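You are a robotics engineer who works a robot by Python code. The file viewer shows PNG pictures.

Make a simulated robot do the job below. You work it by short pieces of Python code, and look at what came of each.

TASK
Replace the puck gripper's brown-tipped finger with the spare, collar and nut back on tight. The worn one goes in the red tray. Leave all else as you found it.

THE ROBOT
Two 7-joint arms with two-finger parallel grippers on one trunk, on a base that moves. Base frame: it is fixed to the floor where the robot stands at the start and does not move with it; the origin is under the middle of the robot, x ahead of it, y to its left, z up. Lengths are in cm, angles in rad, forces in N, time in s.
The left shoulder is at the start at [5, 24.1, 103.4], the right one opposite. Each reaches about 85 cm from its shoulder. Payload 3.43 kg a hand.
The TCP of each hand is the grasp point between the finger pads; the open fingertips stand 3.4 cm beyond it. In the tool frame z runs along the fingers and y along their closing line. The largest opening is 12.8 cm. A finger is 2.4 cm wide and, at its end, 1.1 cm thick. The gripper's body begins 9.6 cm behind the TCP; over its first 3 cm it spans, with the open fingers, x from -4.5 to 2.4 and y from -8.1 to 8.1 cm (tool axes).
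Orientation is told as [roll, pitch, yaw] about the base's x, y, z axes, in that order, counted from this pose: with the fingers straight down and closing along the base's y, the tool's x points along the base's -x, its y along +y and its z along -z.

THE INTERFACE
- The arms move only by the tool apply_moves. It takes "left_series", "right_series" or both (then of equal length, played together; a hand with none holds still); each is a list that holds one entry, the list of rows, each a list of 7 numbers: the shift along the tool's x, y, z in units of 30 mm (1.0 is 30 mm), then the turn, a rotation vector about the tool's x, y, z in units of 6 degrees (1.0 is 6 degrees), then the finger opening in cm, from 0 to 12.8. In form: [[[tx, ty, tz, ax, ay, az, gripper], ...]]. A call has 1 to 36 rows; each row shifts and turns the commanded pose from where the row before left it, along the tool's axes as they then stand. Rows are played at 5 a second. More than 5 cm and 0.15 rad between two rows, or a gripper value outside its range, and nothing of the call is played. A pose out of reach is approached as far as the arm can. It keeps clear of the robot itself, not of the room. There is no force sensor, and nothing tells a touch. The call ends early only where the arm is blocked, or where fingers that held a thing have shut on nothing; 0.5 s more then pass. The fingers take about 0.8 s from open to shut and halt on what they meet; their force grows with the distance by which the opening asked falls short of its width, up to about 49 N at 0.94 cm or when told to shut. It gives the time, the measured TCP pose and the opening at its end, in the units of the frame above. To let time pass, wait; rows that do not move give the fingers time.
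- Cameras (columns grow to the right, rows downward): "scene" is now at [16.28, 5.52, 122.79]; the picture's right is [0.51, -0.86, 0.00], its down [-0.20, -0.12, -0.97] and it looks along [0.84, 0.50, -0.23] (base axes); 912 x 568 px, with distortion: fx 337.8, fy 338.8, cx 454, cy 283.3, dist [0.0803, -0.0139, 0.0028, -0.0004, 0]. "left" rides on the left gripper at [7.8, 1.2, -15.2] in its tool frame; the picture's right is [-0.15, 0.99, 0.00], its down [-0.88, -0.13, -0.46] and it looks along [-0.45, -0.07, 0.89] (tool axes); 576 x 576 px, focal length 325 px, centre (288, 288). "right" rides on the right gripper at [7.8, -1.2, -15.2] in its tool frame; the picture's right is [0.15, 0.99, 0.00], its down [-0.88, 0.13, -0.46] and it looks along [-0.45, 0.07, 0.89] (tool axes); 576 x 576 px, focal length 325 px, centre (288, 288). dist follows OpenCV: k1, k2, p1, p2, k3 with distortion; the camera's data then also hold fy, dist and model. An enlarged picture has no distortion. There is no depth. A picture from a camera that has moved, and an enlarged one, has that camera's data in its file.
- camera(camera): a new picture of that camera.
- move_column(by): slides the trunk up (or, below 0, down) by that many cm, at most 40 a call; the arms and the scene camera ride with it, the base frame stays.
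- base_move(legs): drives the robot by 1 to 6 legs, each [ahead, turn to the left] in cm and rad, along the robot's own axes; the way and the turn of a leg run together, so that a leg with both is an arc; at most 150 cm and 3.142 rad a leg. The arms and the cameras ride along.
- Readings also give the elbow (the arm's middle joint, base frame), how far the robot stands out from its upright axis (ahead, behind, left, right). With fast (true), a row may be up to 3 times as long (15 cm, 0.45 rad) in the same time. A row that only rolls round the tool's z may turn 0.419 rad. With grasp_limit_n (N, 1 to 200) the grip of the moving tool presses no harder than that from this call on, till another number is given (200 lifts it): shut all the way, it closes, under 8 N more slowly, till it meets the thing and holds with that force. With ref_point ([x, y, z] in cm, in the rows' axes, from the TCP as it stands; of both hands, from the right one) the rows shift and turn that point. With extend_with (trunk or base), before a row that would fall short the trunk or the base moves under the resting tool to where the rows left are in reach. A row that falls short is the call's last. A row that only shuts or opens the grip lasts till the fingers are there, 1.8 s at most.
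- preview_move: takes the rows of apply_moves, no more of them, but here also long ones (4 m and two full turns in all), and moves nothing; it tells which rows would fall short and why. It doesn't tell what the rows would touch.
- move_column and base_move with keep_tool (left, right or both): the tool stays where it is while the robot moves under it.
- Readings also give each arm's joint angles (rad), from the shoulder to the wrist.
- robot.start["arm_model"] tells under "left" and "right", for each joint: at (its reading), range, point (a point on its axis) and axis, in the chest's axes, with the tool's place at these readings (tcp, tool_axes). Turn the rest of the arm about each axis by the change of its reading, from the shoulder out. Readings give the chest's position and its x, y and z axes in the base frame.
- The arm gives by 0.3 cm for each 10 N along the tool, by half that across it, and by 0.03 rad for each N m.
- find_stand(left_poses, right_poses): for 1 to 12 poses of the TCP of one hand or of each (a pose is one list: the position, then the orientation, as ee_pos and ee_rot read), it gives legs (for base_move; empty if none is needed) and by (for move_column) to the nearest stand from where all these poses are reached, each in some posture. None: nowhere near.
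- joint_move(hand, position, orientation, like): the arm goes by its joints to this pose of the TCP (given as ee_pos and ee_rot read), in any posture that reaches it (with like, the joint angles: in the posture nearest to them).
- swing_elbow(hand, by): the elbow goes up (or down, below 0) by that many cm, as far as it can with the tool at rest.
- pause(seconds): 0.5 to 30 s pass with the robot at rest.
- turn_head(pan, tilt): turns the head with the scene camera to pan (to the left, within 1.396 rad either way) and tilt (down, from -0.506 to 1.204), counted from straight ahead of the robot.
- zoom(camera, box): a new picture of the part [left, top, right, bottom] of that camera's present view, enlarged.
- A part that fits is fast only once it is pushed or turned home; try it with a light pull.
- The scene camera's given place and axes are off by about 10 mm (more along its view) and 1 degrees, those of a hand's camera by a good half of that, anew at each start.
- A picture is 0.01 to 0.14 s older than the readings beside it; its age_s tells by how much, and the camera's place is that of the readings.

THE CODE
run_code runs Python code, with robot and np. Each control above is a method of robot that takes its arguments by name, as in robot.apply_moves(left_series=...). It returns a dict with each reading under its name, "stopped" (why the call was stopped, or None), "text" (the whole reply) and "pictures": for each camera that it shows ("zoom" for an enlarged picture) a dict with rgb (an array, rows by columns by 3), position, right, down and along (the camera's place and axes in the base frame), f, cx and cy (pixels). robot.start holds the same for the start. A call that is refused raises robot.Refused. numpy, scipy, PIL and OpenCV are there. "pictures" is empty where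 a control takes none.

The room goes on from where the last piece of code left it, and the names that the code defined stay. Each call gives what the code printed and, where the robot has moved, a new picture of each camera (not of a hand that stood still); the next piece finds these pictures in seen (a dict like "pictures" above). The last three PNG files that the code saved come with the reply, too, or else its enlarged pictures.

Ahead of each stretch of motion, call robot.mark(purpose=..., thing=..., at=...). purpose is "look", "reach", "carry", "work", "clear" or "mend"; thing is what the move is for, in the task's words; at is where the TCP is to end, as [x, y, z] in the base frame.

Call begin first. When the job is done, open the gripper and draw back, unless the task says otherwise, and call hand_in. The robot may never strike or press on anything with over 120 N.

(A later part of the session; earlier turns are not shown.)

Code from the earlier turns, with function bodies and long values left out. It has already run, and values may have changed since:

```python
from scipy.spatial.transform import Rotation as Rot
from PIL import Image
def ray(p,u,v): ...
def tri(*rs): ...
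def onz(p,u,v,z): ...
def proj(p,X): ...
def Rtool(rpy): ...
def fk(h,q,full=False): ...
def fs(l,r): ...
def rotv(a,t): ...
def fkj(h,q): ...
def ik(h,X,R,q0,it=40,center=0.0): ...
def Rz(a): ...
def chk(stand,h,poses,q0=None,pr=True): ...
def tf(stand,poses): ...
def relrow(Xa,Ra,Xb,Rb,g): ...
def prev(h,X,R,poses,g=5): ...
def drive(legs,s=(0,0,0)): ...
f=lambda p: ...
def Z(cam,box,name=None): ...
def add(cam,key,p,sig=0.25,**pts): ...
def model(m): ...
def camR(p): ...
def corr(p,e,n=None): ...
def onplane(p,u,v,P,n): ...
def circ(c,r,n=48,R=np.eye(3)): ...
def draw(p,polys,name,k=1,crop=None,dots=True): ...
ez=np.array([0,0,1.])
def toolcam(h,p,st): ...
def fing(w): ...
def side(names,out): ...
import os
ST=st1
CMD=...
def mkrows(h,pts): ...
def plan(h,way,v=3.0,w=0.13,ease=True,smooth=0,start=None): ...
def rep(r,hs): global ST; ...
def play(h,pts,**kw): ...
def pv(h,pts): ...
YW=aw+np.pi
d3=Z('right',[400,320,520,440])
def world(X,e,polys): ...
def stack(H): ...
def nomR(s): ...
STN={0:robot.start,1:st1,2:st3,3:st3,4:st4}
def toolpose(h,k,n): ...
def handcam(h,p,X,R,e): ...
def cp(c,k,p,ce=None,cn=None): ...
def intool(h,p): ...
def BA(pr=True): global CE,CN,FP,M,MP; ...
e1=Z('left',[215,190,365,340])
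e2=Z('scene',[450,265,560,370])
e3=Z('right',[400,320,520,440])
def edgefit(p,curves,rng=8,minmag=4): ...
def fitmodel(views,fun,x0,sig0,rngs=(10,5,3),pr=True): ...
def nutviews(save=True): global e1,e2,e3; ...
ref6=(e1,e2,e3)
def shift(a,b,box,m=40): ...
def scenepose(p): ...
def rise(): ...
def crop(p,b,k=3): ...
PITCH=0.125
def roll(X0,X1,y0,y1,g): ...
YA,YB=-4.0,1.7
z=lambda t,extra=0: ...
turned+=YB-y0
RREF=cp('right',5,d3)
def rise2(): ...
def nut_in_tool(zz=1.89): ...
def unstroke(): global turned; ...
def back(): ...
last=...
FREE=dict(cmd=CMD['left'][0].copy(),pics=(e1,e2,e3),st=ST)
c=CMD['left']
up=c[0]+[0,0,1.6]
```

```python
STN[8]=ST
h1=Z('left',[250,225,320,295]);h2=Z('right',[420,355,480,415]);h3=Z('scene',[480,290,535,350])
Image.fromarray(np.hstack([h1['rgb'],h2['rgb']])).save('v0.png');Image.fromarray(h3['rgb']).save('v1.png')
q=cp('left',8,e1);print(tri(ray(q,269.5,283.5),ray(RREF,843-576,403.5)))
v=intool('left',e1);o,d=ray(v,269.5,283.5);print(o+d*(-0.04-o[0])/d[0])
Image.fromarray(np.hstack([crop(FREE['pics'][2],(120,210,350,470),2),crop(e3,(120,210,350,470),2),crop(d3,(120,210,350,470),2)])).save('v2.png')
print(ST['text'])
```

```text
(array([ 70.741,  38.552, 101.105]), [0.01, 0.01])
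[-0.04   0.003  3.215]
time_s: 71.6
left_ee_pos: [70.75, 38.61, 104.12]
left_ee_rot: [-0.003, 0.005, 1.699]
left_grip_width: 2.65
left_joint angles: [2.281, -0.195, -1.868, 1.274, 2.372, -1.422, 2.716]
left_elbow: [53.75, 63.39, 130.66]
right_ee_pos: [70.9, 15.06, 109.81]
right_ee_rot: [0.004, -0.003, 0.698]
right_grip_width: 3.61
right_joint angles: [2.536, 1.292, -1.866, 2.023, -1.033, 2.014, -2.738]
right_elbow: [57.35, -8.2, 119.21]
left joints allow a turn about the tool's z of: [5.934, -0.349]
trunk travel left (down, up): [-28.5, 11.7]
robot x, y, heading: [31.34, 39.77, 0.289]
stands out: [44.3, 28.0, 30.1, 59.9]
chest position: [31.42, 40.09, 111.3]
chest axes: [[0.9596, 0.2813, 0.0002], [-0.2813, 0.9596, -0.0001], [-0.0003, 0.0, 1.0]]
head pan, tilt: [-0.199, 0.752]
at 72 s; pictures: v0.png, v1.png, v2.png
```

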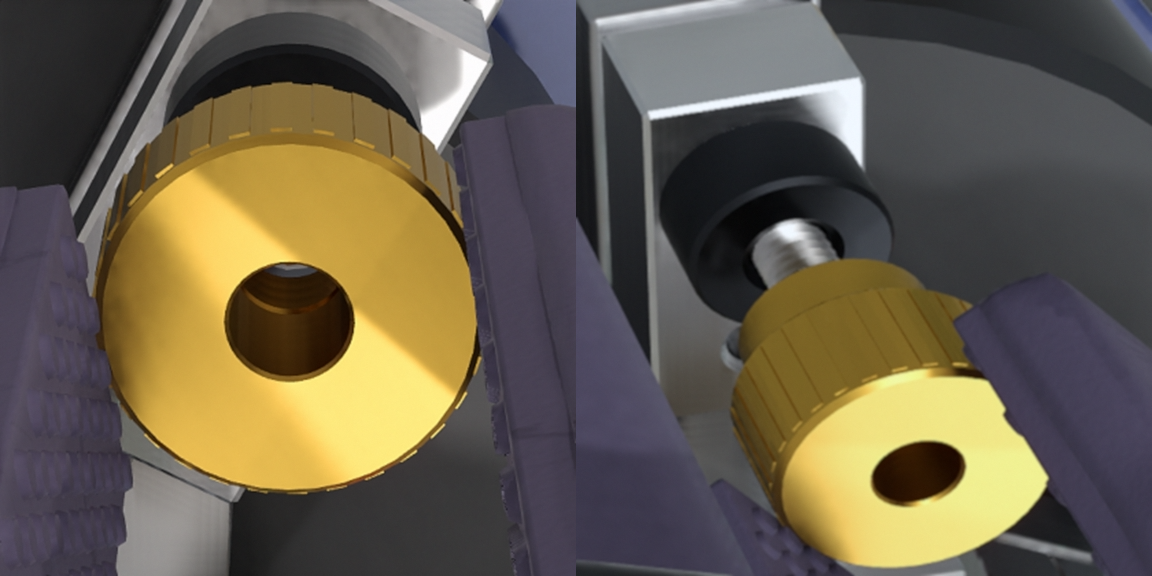

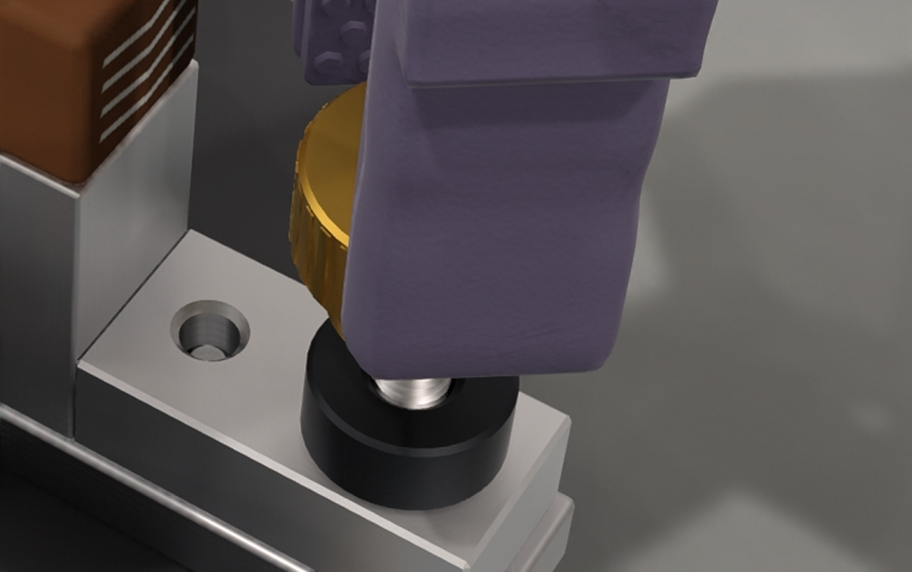

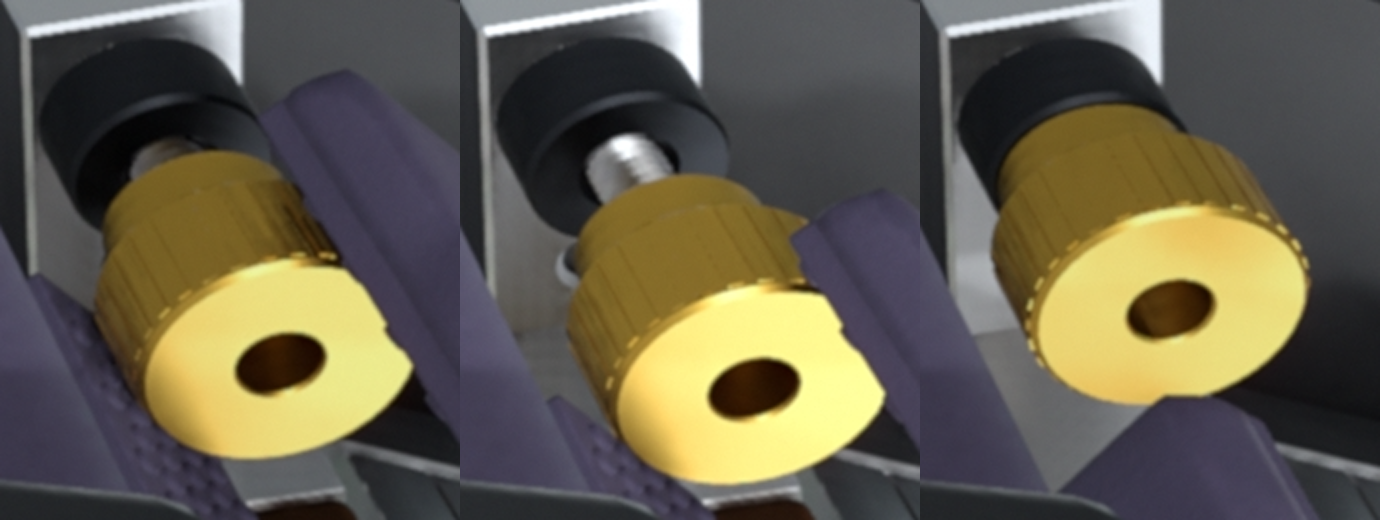

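```python
def rightpose(p):
    a,_=shift(d3,e3,(80,125,240,200));q=dict(p);zz=(M['H0']-RREF['position'])@RREF['along']
    q.update(position=RREF['position']-(a[0]*RREF['right']+a[1]*RREF['down'])*zz/RREF['f'],right=RREF['right'],down=RREF['down'],along=RREF['along']);return q
h4=Z('left',[100,180,345,425])
def arc(c,r,a0,a1,R=np.eye(3),n=24):
    t=np.radians(np.linspace(a0,a1,n));return c+(np.c_[r*np.cos(t),r*np.sin(t),0*t])@R.T
def nutc(x,vi):
    R=Rot.from_rotvec([x[3],x[4],0]).as_matrix();T=x[:3];a=R[:,2]
    if vi==0: return [circ(T,.445,R=R),arc(T,1.34,20,160,R),arc(T-1.17*a,1.41,-130,-50,R)]
    if vi==1: return [circ(T,.43,R=R),arc(T,1.35,30,160,R),arc(T-1.95*a,1.0,-160,-30,R),arc(T-1.17*a,1.41,-50,-20,R)]
    return [arc(T,1.35,50,80,R),arc(T-1.17*a,1.41,100,130,R)]
V=[cp('left',8,h1),rightpose(h2),scenepose(h3)]
for n in ('BFR','BBR','N2'):print(n,proj(cp('left',8,h4),M[n]))
Image.fromarray(h4['rgb']).save('v2.png')
x=fitmodel(V,nutc,[70.74,38.55,101.1,0.07,0],[1,1,1,1,1],rngs=(14,7,4));print(x)
R=Rot.from_rotvec([x[3],x[4],0]).as_matrix();print('bottom',x[:3]-2*R[:,2],M['N0'])
for i in range(3):draw(V[i],nutc(x,i),f't{i}.png')
side(['t0.png','t1.png'],'v0.png');os.rename('t2.png','v1.png');os.remove('t0.png');os.remove('t1.png')
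```

```text
BFR [512.125  59.132]
BBR [181.518  70.928]
N2 [ 79.767 396.385]
n [94, 111, 17] med 1.33
[ 70.736  38.586 101.104   0.012   0.005]
bottom [70.726 38.609 99.104] [70.771 38.844 99.878]
at 72 s; pictures: v2.png, v1.png, v0.png
```

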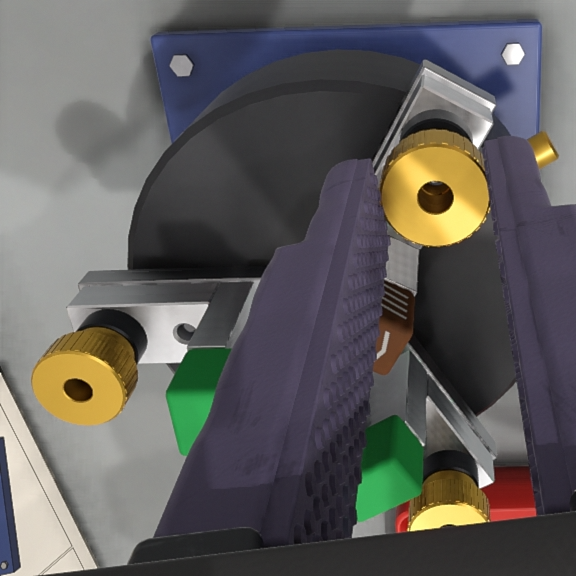

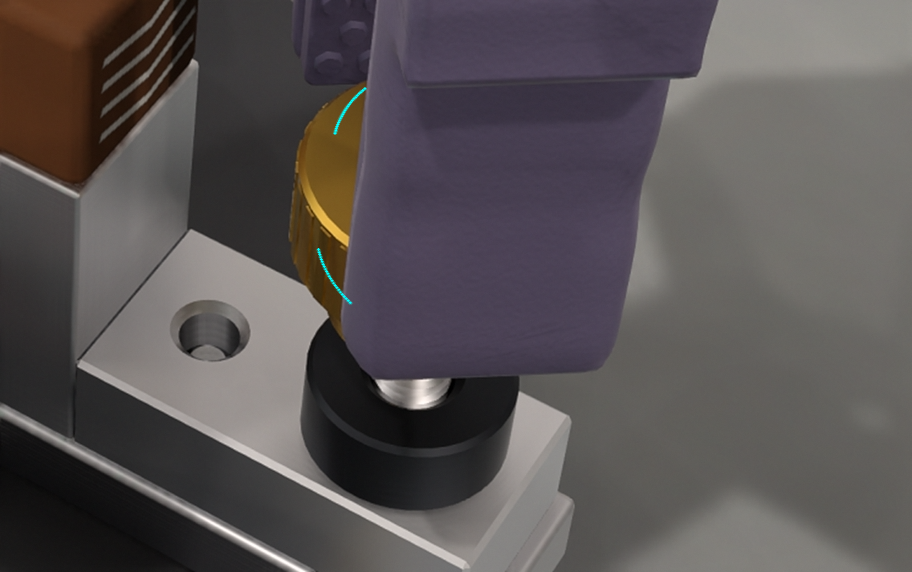

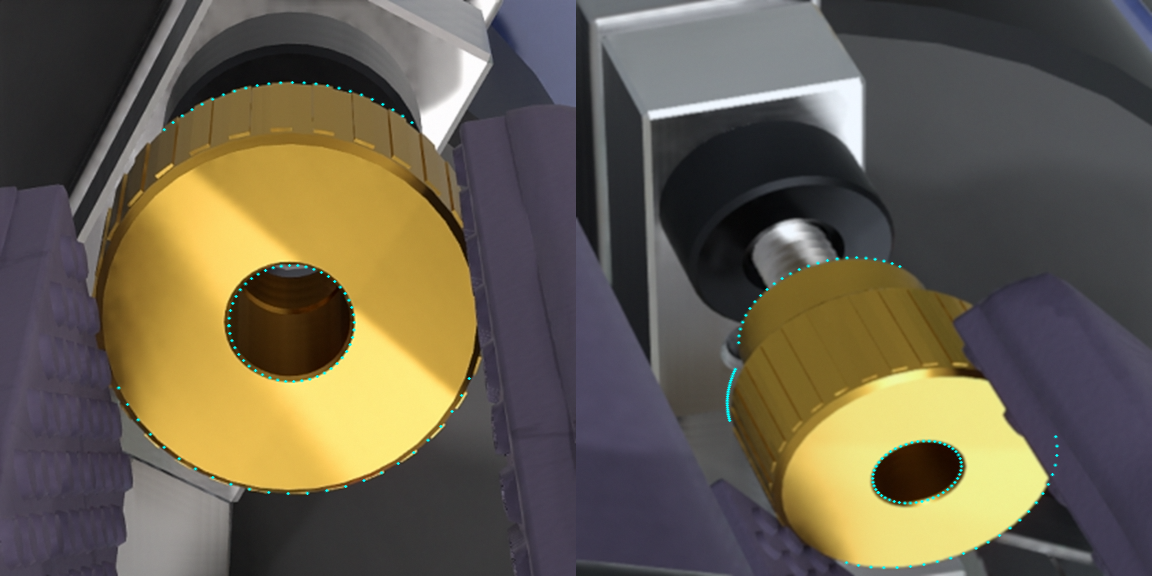

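```python
add('left',8,h4,BFR=(513,54),BBR=(181,65.5),N2=(77,389));add('left',8,e1,BFR=(396,50))
print(h4['position'],handcam('left',h4,*toolpose('left',8,np.zeros(6)),np.zeros(6))['position'])
BA();print(toolpose('left',8,CN[('left',8)])[0],CN[('left',8)],CN[('left',7)],M['N0'])
SREF=cp('scene',5,ref6[1]);RREF=cp('right',5,d3)
V=[cp('left',8,h1),rightpose(h2),scenepose(h3)]
x=fitmodel(V,nutc,[70.76,38.82,100.95,0.0,0],[1,1,1,1,1],rngs=(14,7,4));print(x)
R=Rot.from_rotvec([x[3],x[4],0]).as_matrix();print('bottom',x[:3]-2*R[:,2],M['N0'])
X,Rt=toolpose('left',8,CN[('left',8)]);print(Rt.T@(x[:3]-X))
for i in range(3):draw(V[i],nutc(x,i)+[circ(M['N0']-.85*ez,.3)],f't{i}.png')
side(['t0.png','t1.png'],'v0.png');os.rename('t2.png','v1.png');os.remove('t0.png');os.remove('t1.png')
```

```text
[ 70.62  31.05 119.33] [ 70.48   30.807 119.335]
cost 77.51938822407715 87
[74.45  45.227  0.004  7.391 99.873  5.001 96.868 94.7    6.808 87.148 93.696 21.319 87.3    2.513]
[0.02  0.021 0.001 0.012 0.033 0.01  0.037 0.044 0.011 0.044 0.077 0.057 0.081 0.01 ]
{'scene': array([ 1.195, -0.104,  1.896, -0.001, -0.001,  0.003]), 'left': array([ 0.084,  0.004,  0.745, -0.005,  0.001,  0.013]), 'right': array([ 0.097,  0.107,  1.411, -0.007, -0.013,  0.01 ])} [ 1.168  0.096 -0.003  2.2  ]
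[]
[ 70.773  38.794 104.124] [ 0.023  0.184  0.004 -0.    -0.     0.002] [-0.015  0.077  0.05   0.    -0.001  0.   ] [70.782 38.811 99.873]
n [96, 113, 28] med 1.34
[ 70.767  38.866 100.876  -0.005  -0.016]
bottom [70.799 38.856 98.876] [70.782 38.811 99.873]
[-0.089  0.007  3.248]
at 72 s; pictures: v1.png, v0.png
```

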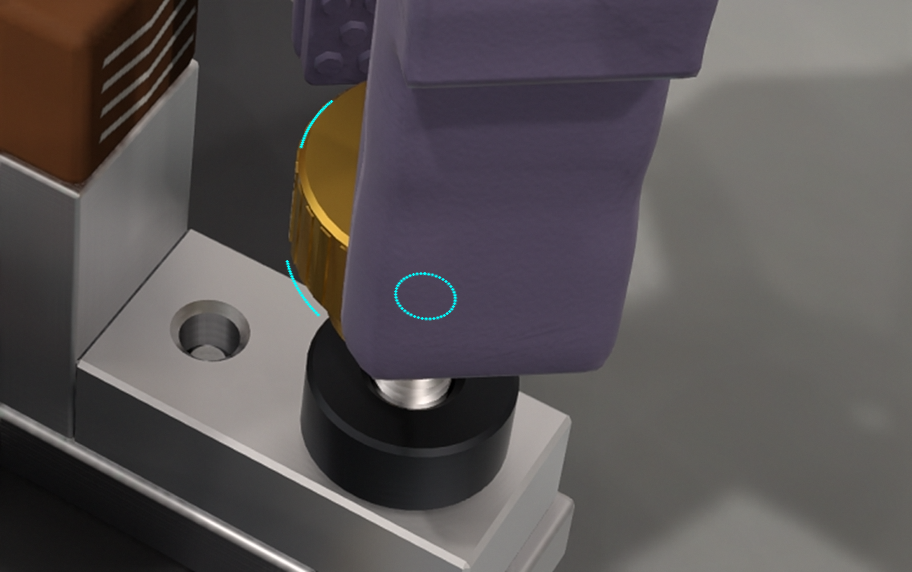

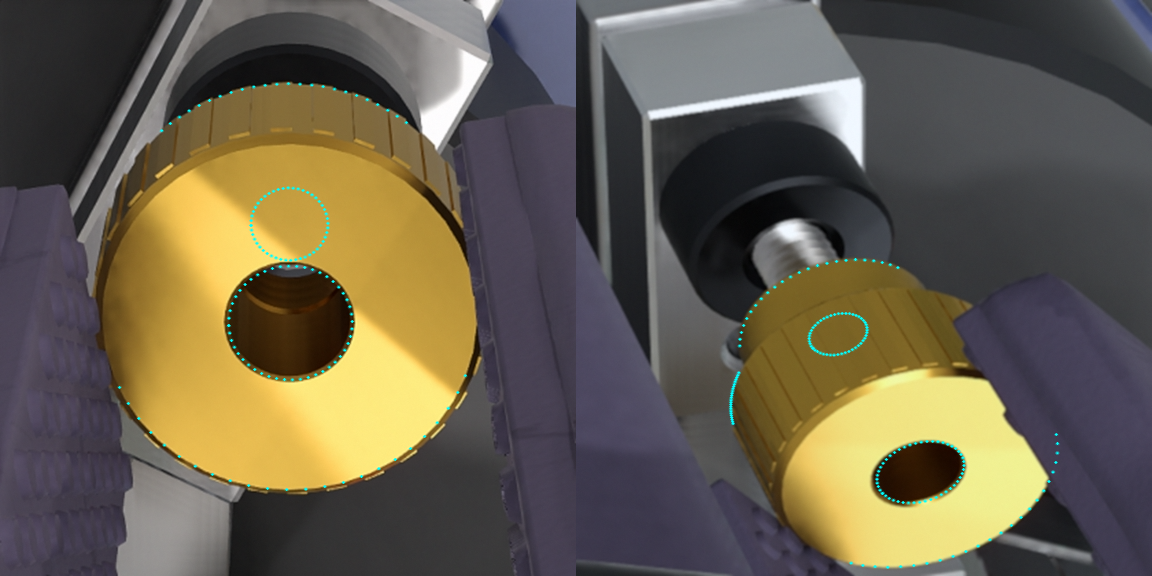

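```python
c=CMD['left'];t=c[0]-[0,0,0.45]
robot.mark(purpose='mend',thing='nut',at=list(map(float,t)))
r=play('left',plan('left',[(t,c[1],0.0)],v=0.15));nutviews();print(rise2(),nut_in_tool(3.25))
```

```text
left t 72.6 stopped None pos [70.84, 38.78, 103.48] err [-0.03   0.03  -0.213] rot [-0.001, 0.004, 1.699] g 2.65 q [2.274, -0.197, -1.871, 1.283, 2.367, -1.414, 2.719] chest [31.44, 40.09, 111.29]
(0.507, array([10.777, 18.766], dtype=float32), 0.99) (array([-0.04 ,  0.001,  3.25 ]), 0.83)
at 73 s; pictures: scene, left, v0.png, v1.png
```

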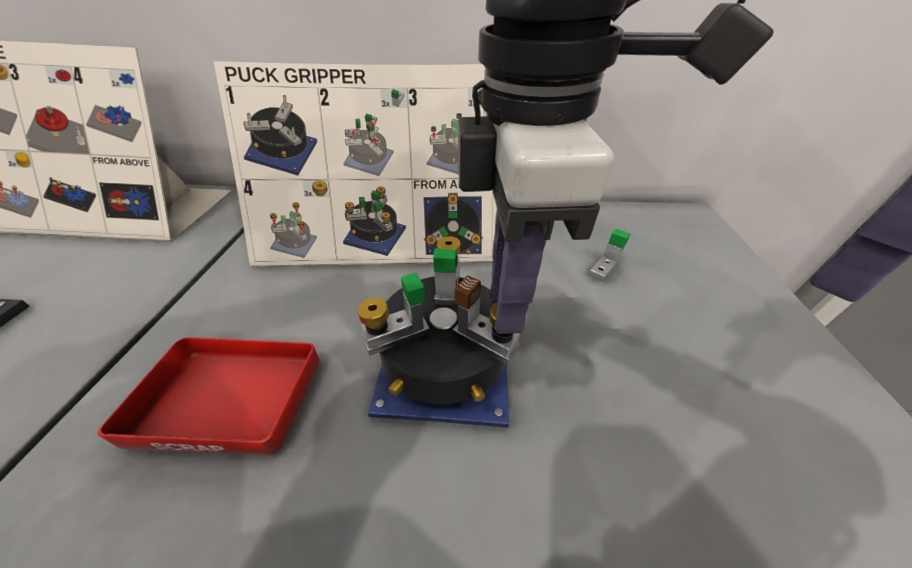

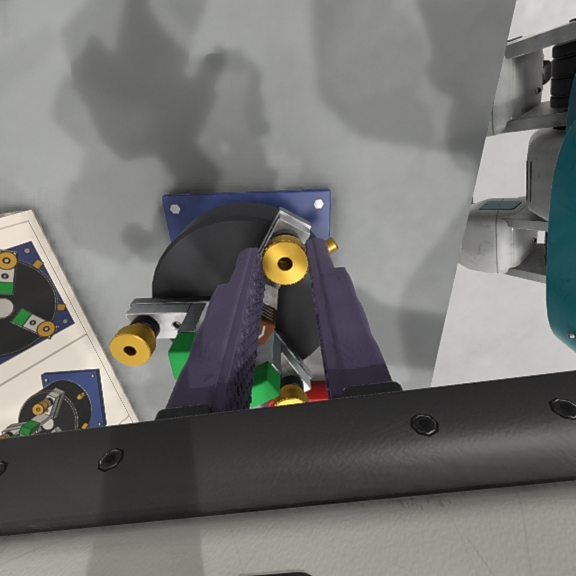

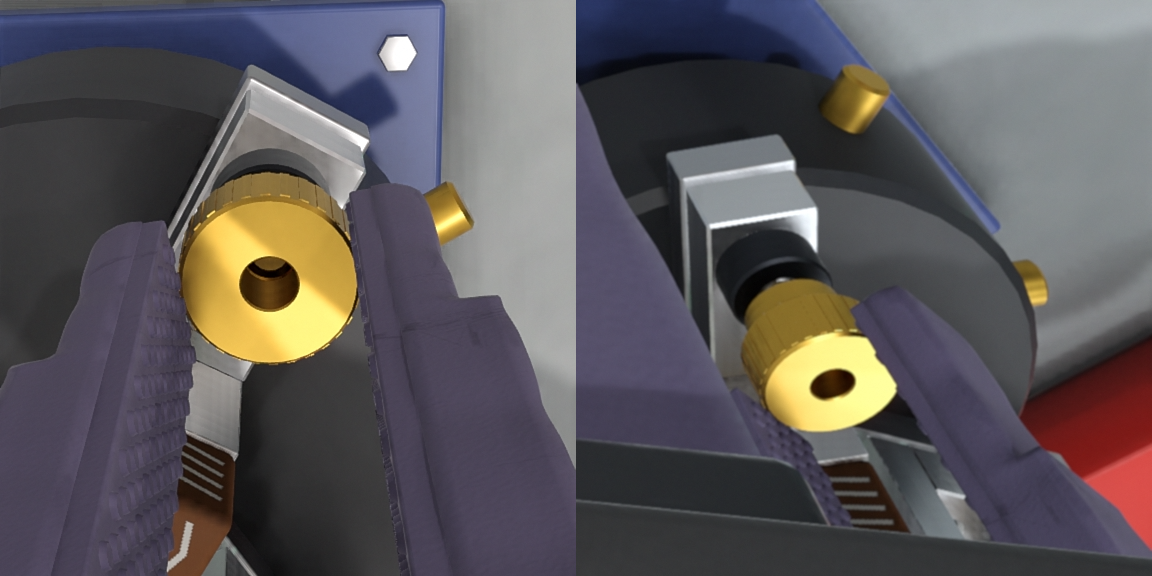

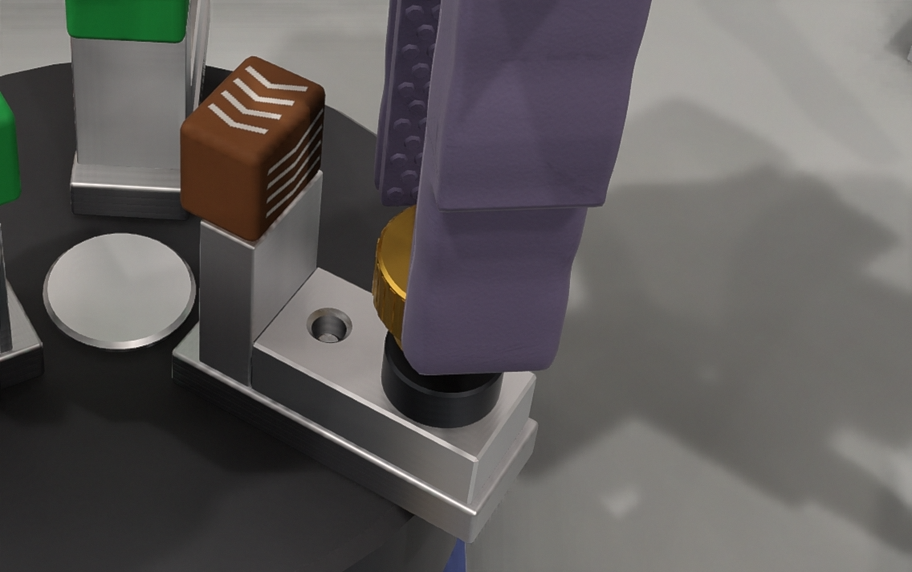

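```python
c=CMD['left'];t=c[0]-[0,0,1.35]
robot.mark(purpose='mend',thing='nut',at=list(map(float,t)))
pts=[(c[0],c[1],3.3)]+plan('left',[(t,[0,0,0.3],3.3)],v=0.3,w=0.147,start=[c[0],c[1],3.3])
r=play('left',pts);nutviews();print(rise(),rise2(),nut_in_tool())
```

```text
left t 75.8 stopped None pos [70.95, 38.67, 102.17] err [ 0.08  -0.08  -0.173] rot [-0.005, -0.003, 0.3] g 3.27 q [2.098, -0.162, -1.693, 1.304, 2.126, -1.517, 1.435] chest [31.33, 40.07, 111.28]
(np.float64(0.491), array([  2.712, -19.303], dtype=float32), 0.97) (0.501, array([-30.252,  42.171], dtype=float32), 0.62) (array([0.034, 0.025, 1.89 ]), 0.81)
at 76 s; pictures: scene, left, v0.png, v1.png
```

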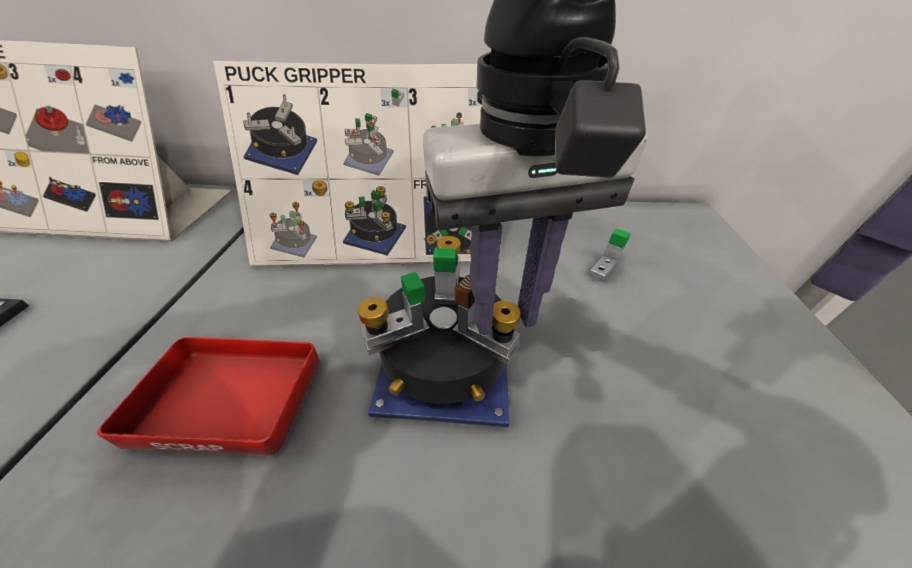

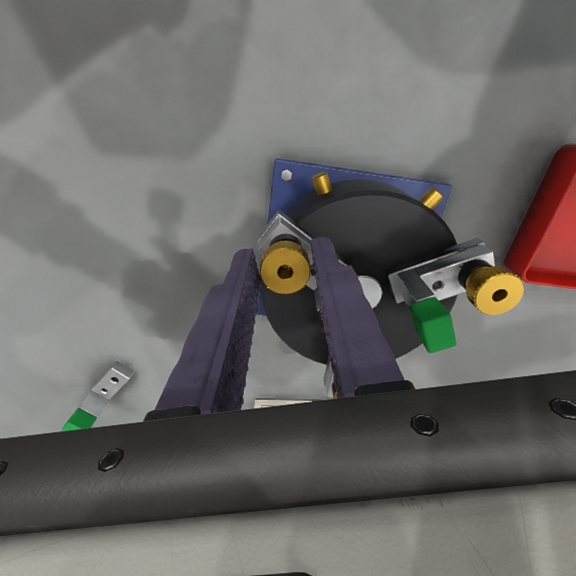

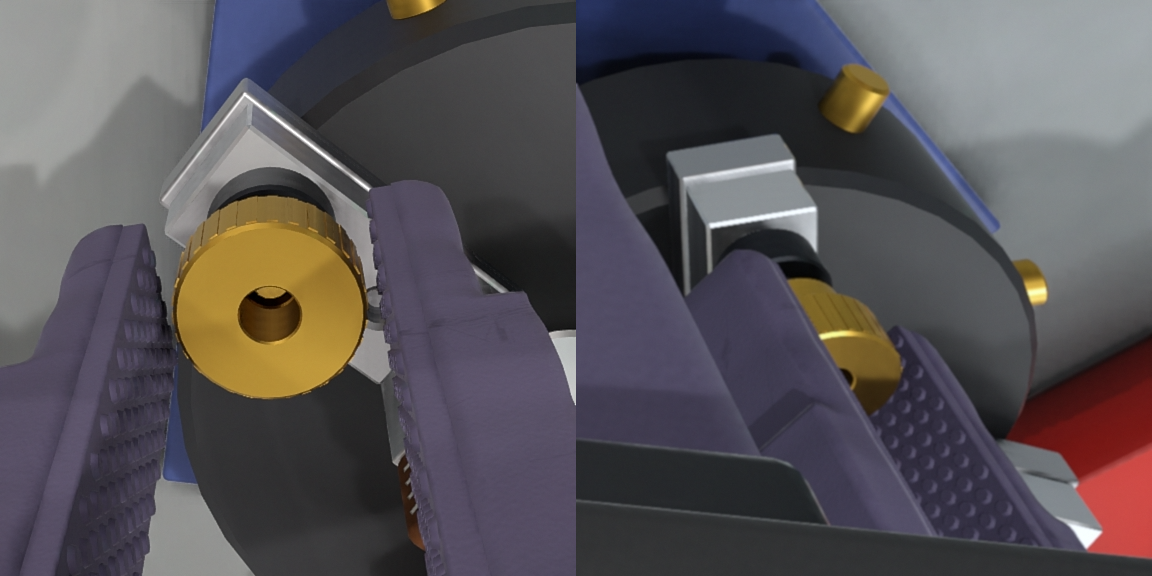

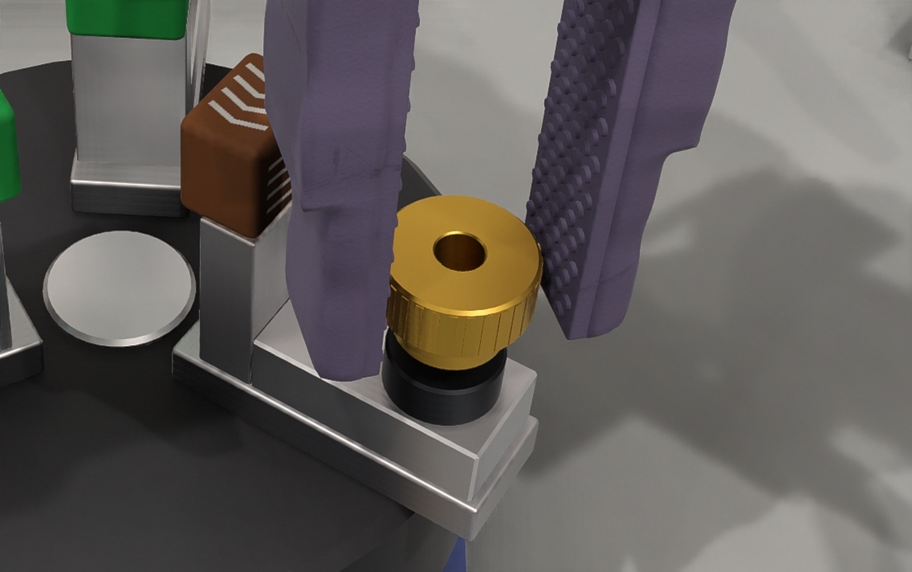

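```python
c=CMD['left'];REST=c[0].copy()
t=c[0]+[-0.03,0.02,0.4]
robot.mark(purpose='mend',thing='nut',at=list(map(float,t+[0,0,.7])))
r=play('left',[(c[0],c[1],0.0)]+plan('left',[(t,[0,0,0.85],0.0)],v=0.1,w=0.147,start=[c[0],c[1],0.0]));nutviews();a=nut_in_tool();print(rise(),rise2(),a)
```

```text
left t 78.1 stopped None pos [70.77, 38.8, 102.52] err [-0.07   0.03  -0.223] rot [-0.002, -0.002, 0.847] g 2.66 q [2.154, -0.173, -1.752, 1.299, 2.201, -1.482, 1.953] chest [31.27, 39.91, 111.23]
(np.float64(0.376), array([-34.55 , -14.773], dtype=float32), 0.44) (0.776, array([18.985, 27.318], dtype=float32), 0.96) (array([0.04 , 0.001, 1.89 ]), 0.87)
at 78 s; pictures: scene, left, v0.png, v1.png
```

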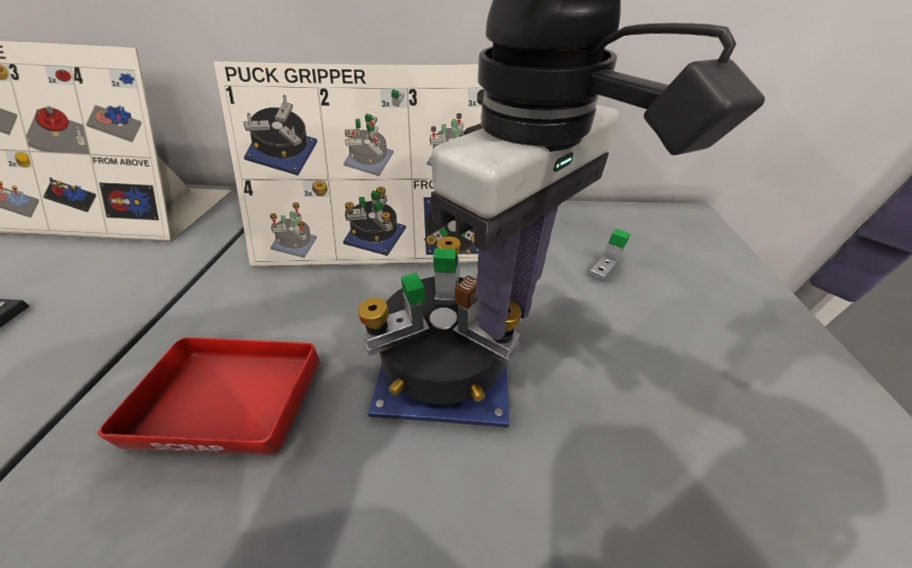

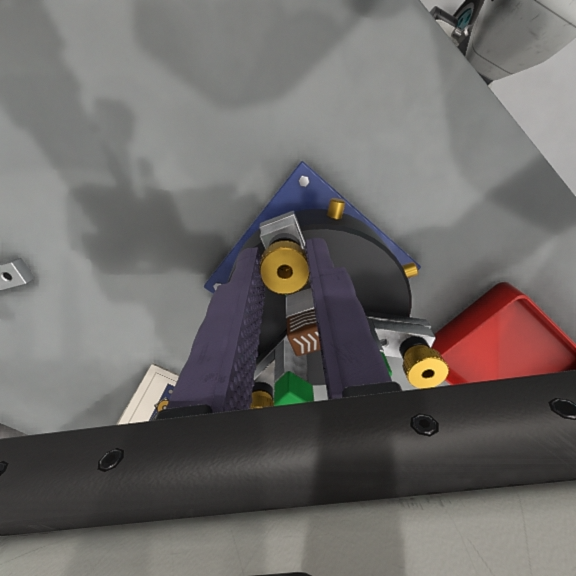

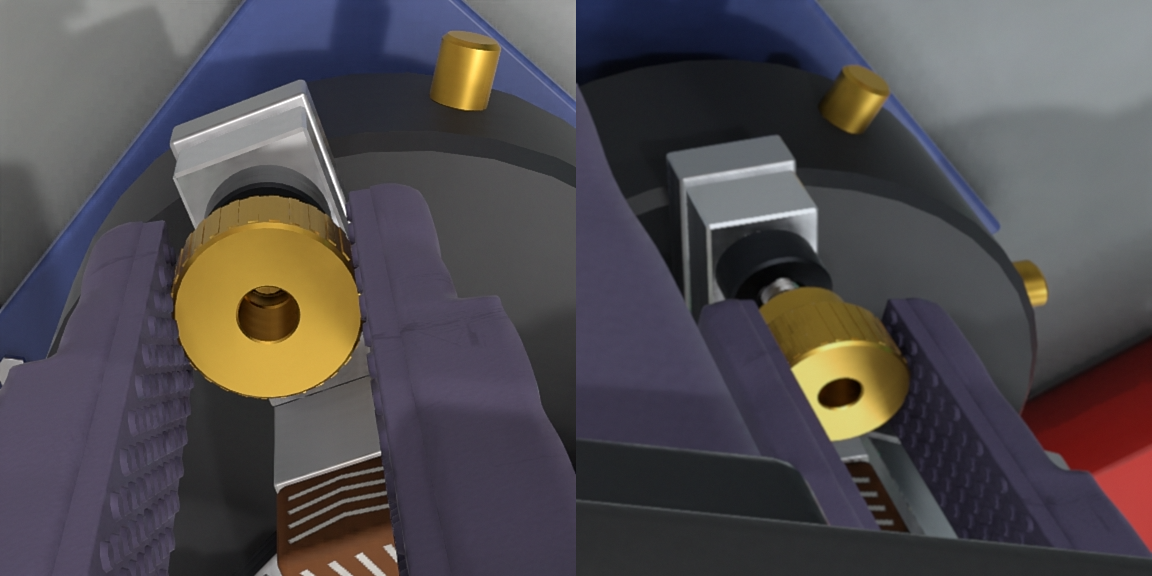

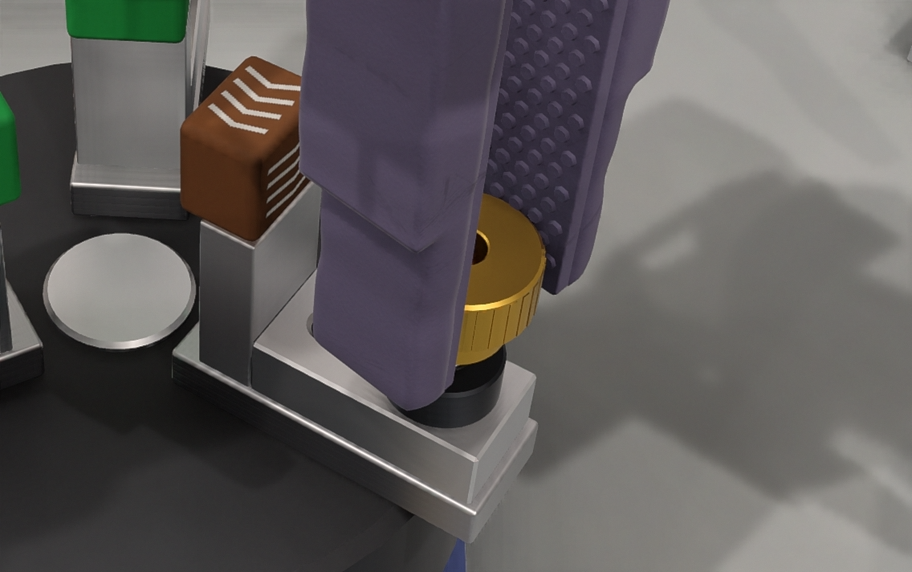

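```python
for dz,y in ((0.35,1.28),(0.45,1.7)):
    t=CMD['left'][0]+[0,0,dz]
    robot.mark(purpose='mend',thing='nut',at=list(map(float,t)))
    r=play('left',plan('left',[(t,[0,0,y],0.0)],v=0.15,w=0.147,ease=False));nutviews();a=nut_in_tool();print(rise2(),a)
    if a[0][0]>0.12:break
```

```text
left t 79.1 stopped None pos [70.89, 38.73, 103.06] err [ 0.05  -0.04  -0.033] rot [-0.001, -0.001, 1.277] g 2.66 q [2.208, -0.185, -1.806, 1.286, 2.274, -1.454, 2.342] chest [31.27, 39.91, 111.2]
(1.235, array([25.294, 46.293], dtype=float32), 0.99) (array([ 0.037, -0.   ,  1.89 ]), 0.86)
left t 80.2 stopped None pos [70.84, 38.68, 103.41] err [ 0.    -0.09  -0.133] rot [0.002, -0.001, 1.702] g 2.66 q [2.265, -0.201, -1.866, 1.276, 2.358, -1.424, 2.724] chest [31.27, 39.9, 111.2]
(1.64, array([33.588, 61.476], dtype=float32), 0.98) (array([0.037, 0.   , 1.89 ]), 0.91)
at 80 s; pictures: scene, left, v0.png, v1.png
```

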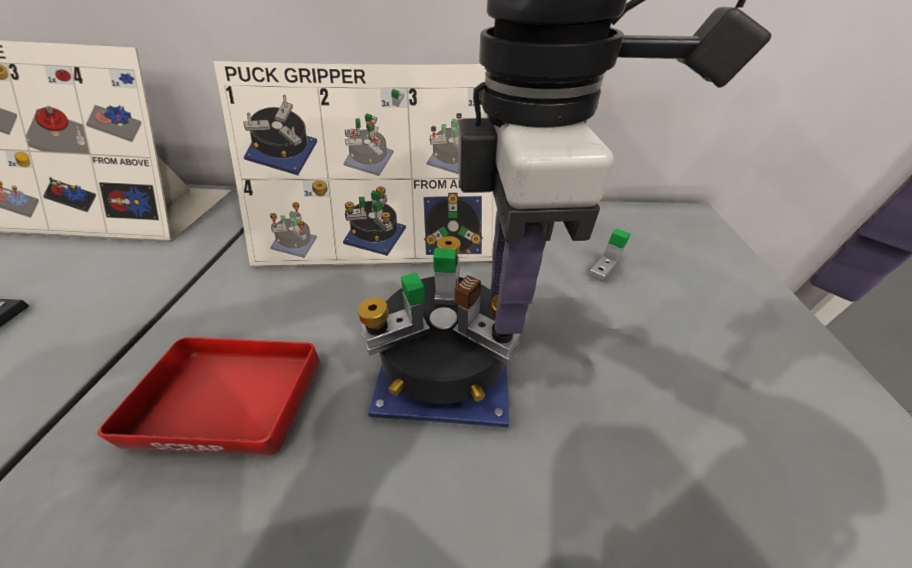

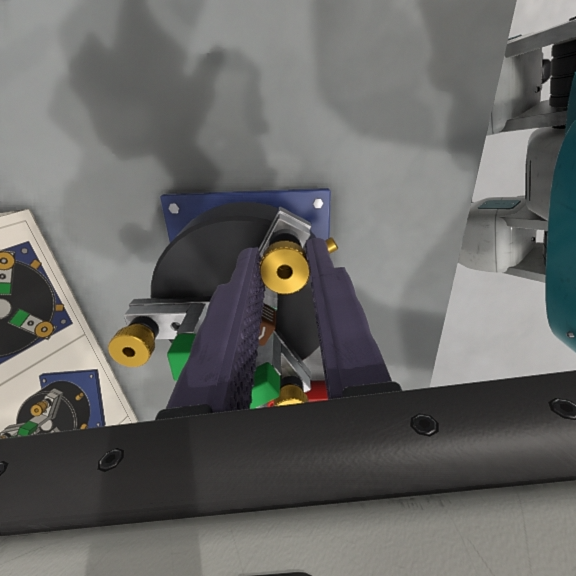

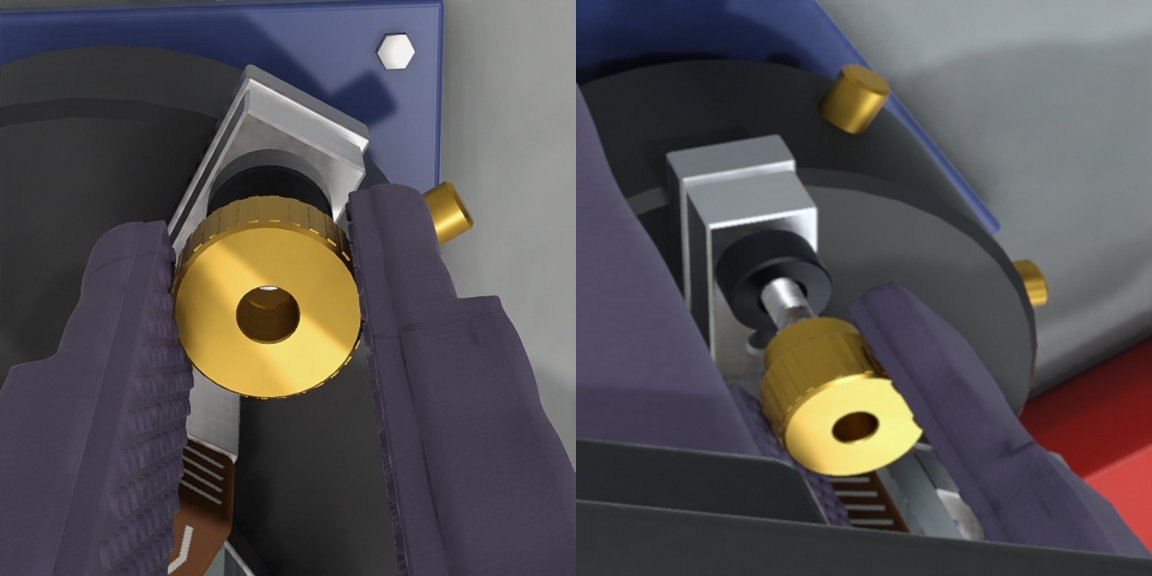

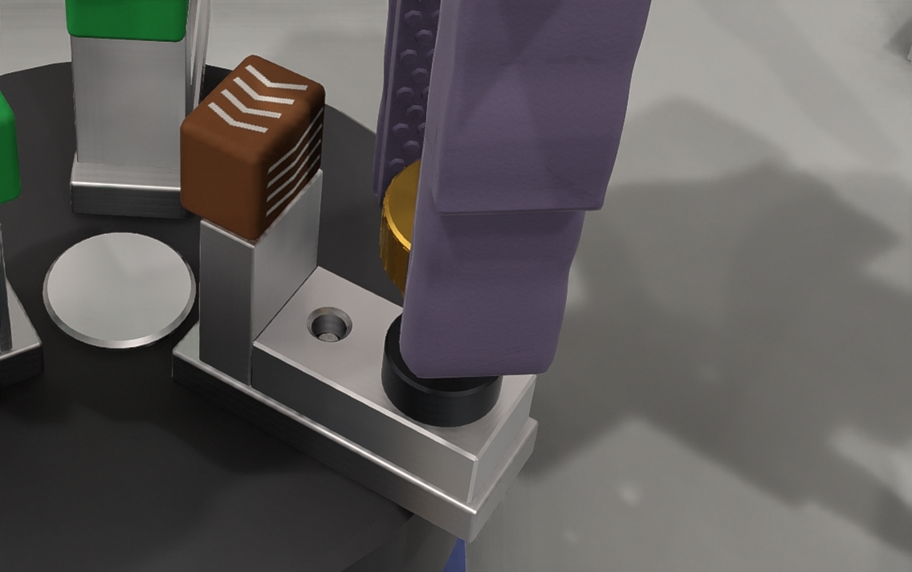

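```python
ABOVE=dict(cmd=CMD['left'][0].copy(),pics=(e1,e2,e3),st=ST,wide=Z('left',[100,180,345,425]))
c=CMD['left'];WL=np.array([57,89,108.0])
pl=plan('left',[(c[0]+[0,0,2],c[1],0),(c[0]+[-0.5,0.5,6.5],c[1],0),([66,62,111],[0,0,1.9],0),(WL,[0,0,2.3],0)],v=4,smooth=1)
CMD['right'][0]=np.array([70.93,15.08,109.85])
H=M['H0'];GC=H+[0,0,3.4+0.2];hov=GC+[0,0,4.0]
pr_=plan('right',[(hov+[0,-2.5,2.5],[0,0,YW],3.6),(hov,[0,0,YW],3.6)],v=3,smooth=2)
n=len(pl);pr_=[tuple(CMD['right'])]*(n-len(pr_))+pr_
print(n,np.array([np.r_[a[0],b[0]] for a,b in zip(pl,pr_)]))
def both(pl,pr_,go=True,**kw):
    a=dict(left_series=[mkrows('left',pl)],right_series=[mkrows('right',pr_)])
    t=robot.preview_move(**a)['text'];print(t)
    if go and t.startswith('every'):
        r=robot.apply_moves(**a,**kw)
        for h,p in (('left',pl),('right',pr_)): CMD[h]=[np.array(p[-1][0],float),np.array(p[-1][1],float),p[-1][2]]
        rep(r,['left','right']);return r
both(pl,pr_,go=False)
```

```text
16 [[ 70.735  38.875 105.962  70.93   15.08  109.85 ]
 [ 70.356  39.882 108.58   70.93   15.08  109.85 ]
 [ 69.733  42.536 110.003  70.93   15.08  109.85 ]
 [ 69.018  46.195 110.335  70.93   15.08  109.85 ]
 [ 68.289  50.012 110.495  70.93   15.08  109.85 ]
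 [ 67.56   53.828 110.656  70.93   15.08  109.85 ]
 [ 66.832  57.645 110.817  70.917  16.969 109.594]
 [ 65.997  61.43  110.855  70.901  19.288 109.279]
 [ 64.932  65.146 110.63   70.882  21.951 108.917]
 [ 63.727  68.82  110.242  70.863  24.699 108.544]
 [ 62.504  72.489 109.835  70.844  27.447 108.171]
 [ 61.281  76.158 109.427  70.825  30.195 107.798]
 [ 60.058  79.827 109.019  70.807  32.906 107.348]
 [ 58.835  83.496 108.612  70.792  35.391 106.629]
 [ 57.764  86.707 108.255  70.785  37.358 105.605]
 [ 57.     89.    108.     70.782  38.811 104.468]]
every row is in reach
at 80 s; pictures: scene, 219_zoom.png
```

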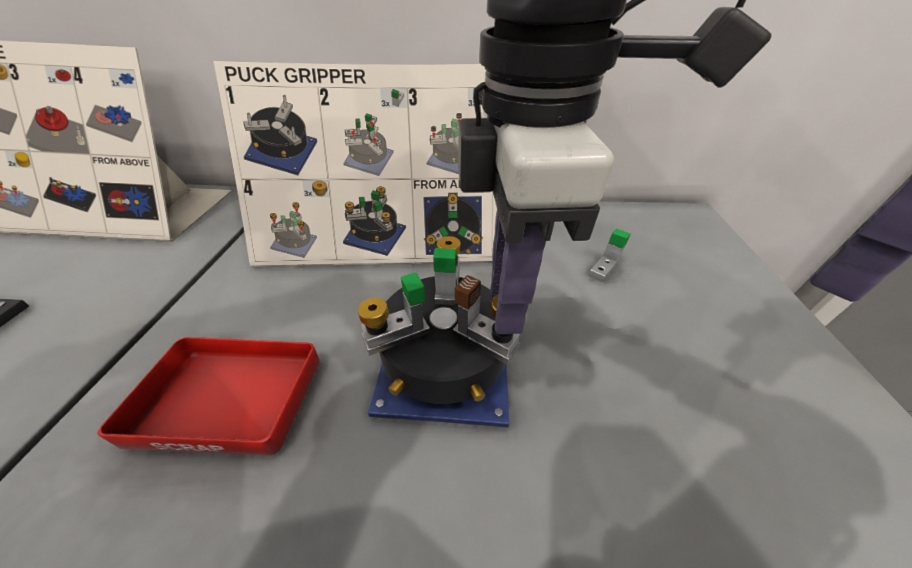

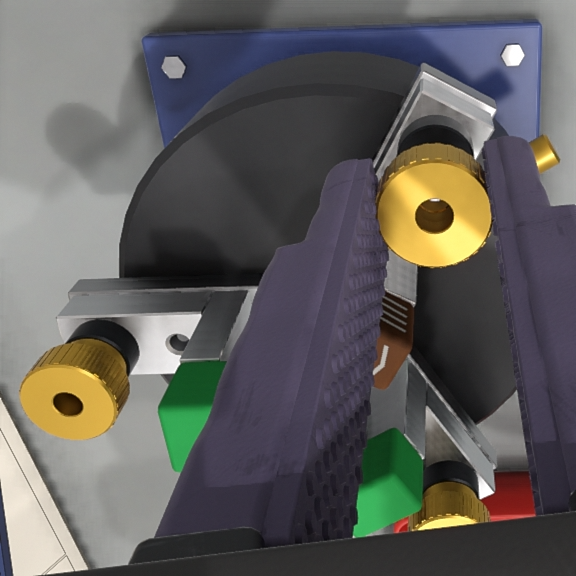

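```python
YC=0.3;hov=GC+[0,0,5.0]
pr_=plan('right',[(hov+[0,-2.5,2.0],[0,0,YC],3.2),(hov,[0,0,YC],3.2)],v=3,smooth=2)
pr_=[tuple(CMD['right'])]*(n-len(pr_))+pr_
robot.mark(purpose='reach',thing='collar',at=list(map(float,hov)))
r=both(pl,pr_);STN[9]=r
k1=Z('right',[215,170,365,320]);k2=Z('right',[235,130,505,400]);e2=Z('scene',[450,265,560,370]);k3=Z('right',[40,270,150,380])
Image.fromarray(np.hstack([k1['rgb'],k2['rgb']])).save('v0.png');Image.fromarray(e2['rgb']).save('v1.png');Image.fromarray(k3['rgb']).save('v2.png')
```

```text
every row is in reach
left t 83.8 stopped None pos [57.0, 89.01, 107.9] err [ 0.    0.01 -0.1 ] rot [0.0, -0.001, 2.299] g 2.66 q [2.597, 1.189, -2.175, 1.756, 1.979, -1.871, 2.531] chest [31.27, 39.9, 111.2]
right t 83.8 stopped None pos [70.84, 38.75, 105.64] err [ 0.058 -0.061  0.172] rot [-0.004, 0.005, 0.296] g 3.3 q [2.356, 0.572, -1.913, 1.885, -0.918, 1.511, -1.981] chest [31.27, 39.9, 111.2]
at 84 s; pictures: scene, right, left, v0.png, v1.png, v2.png
```

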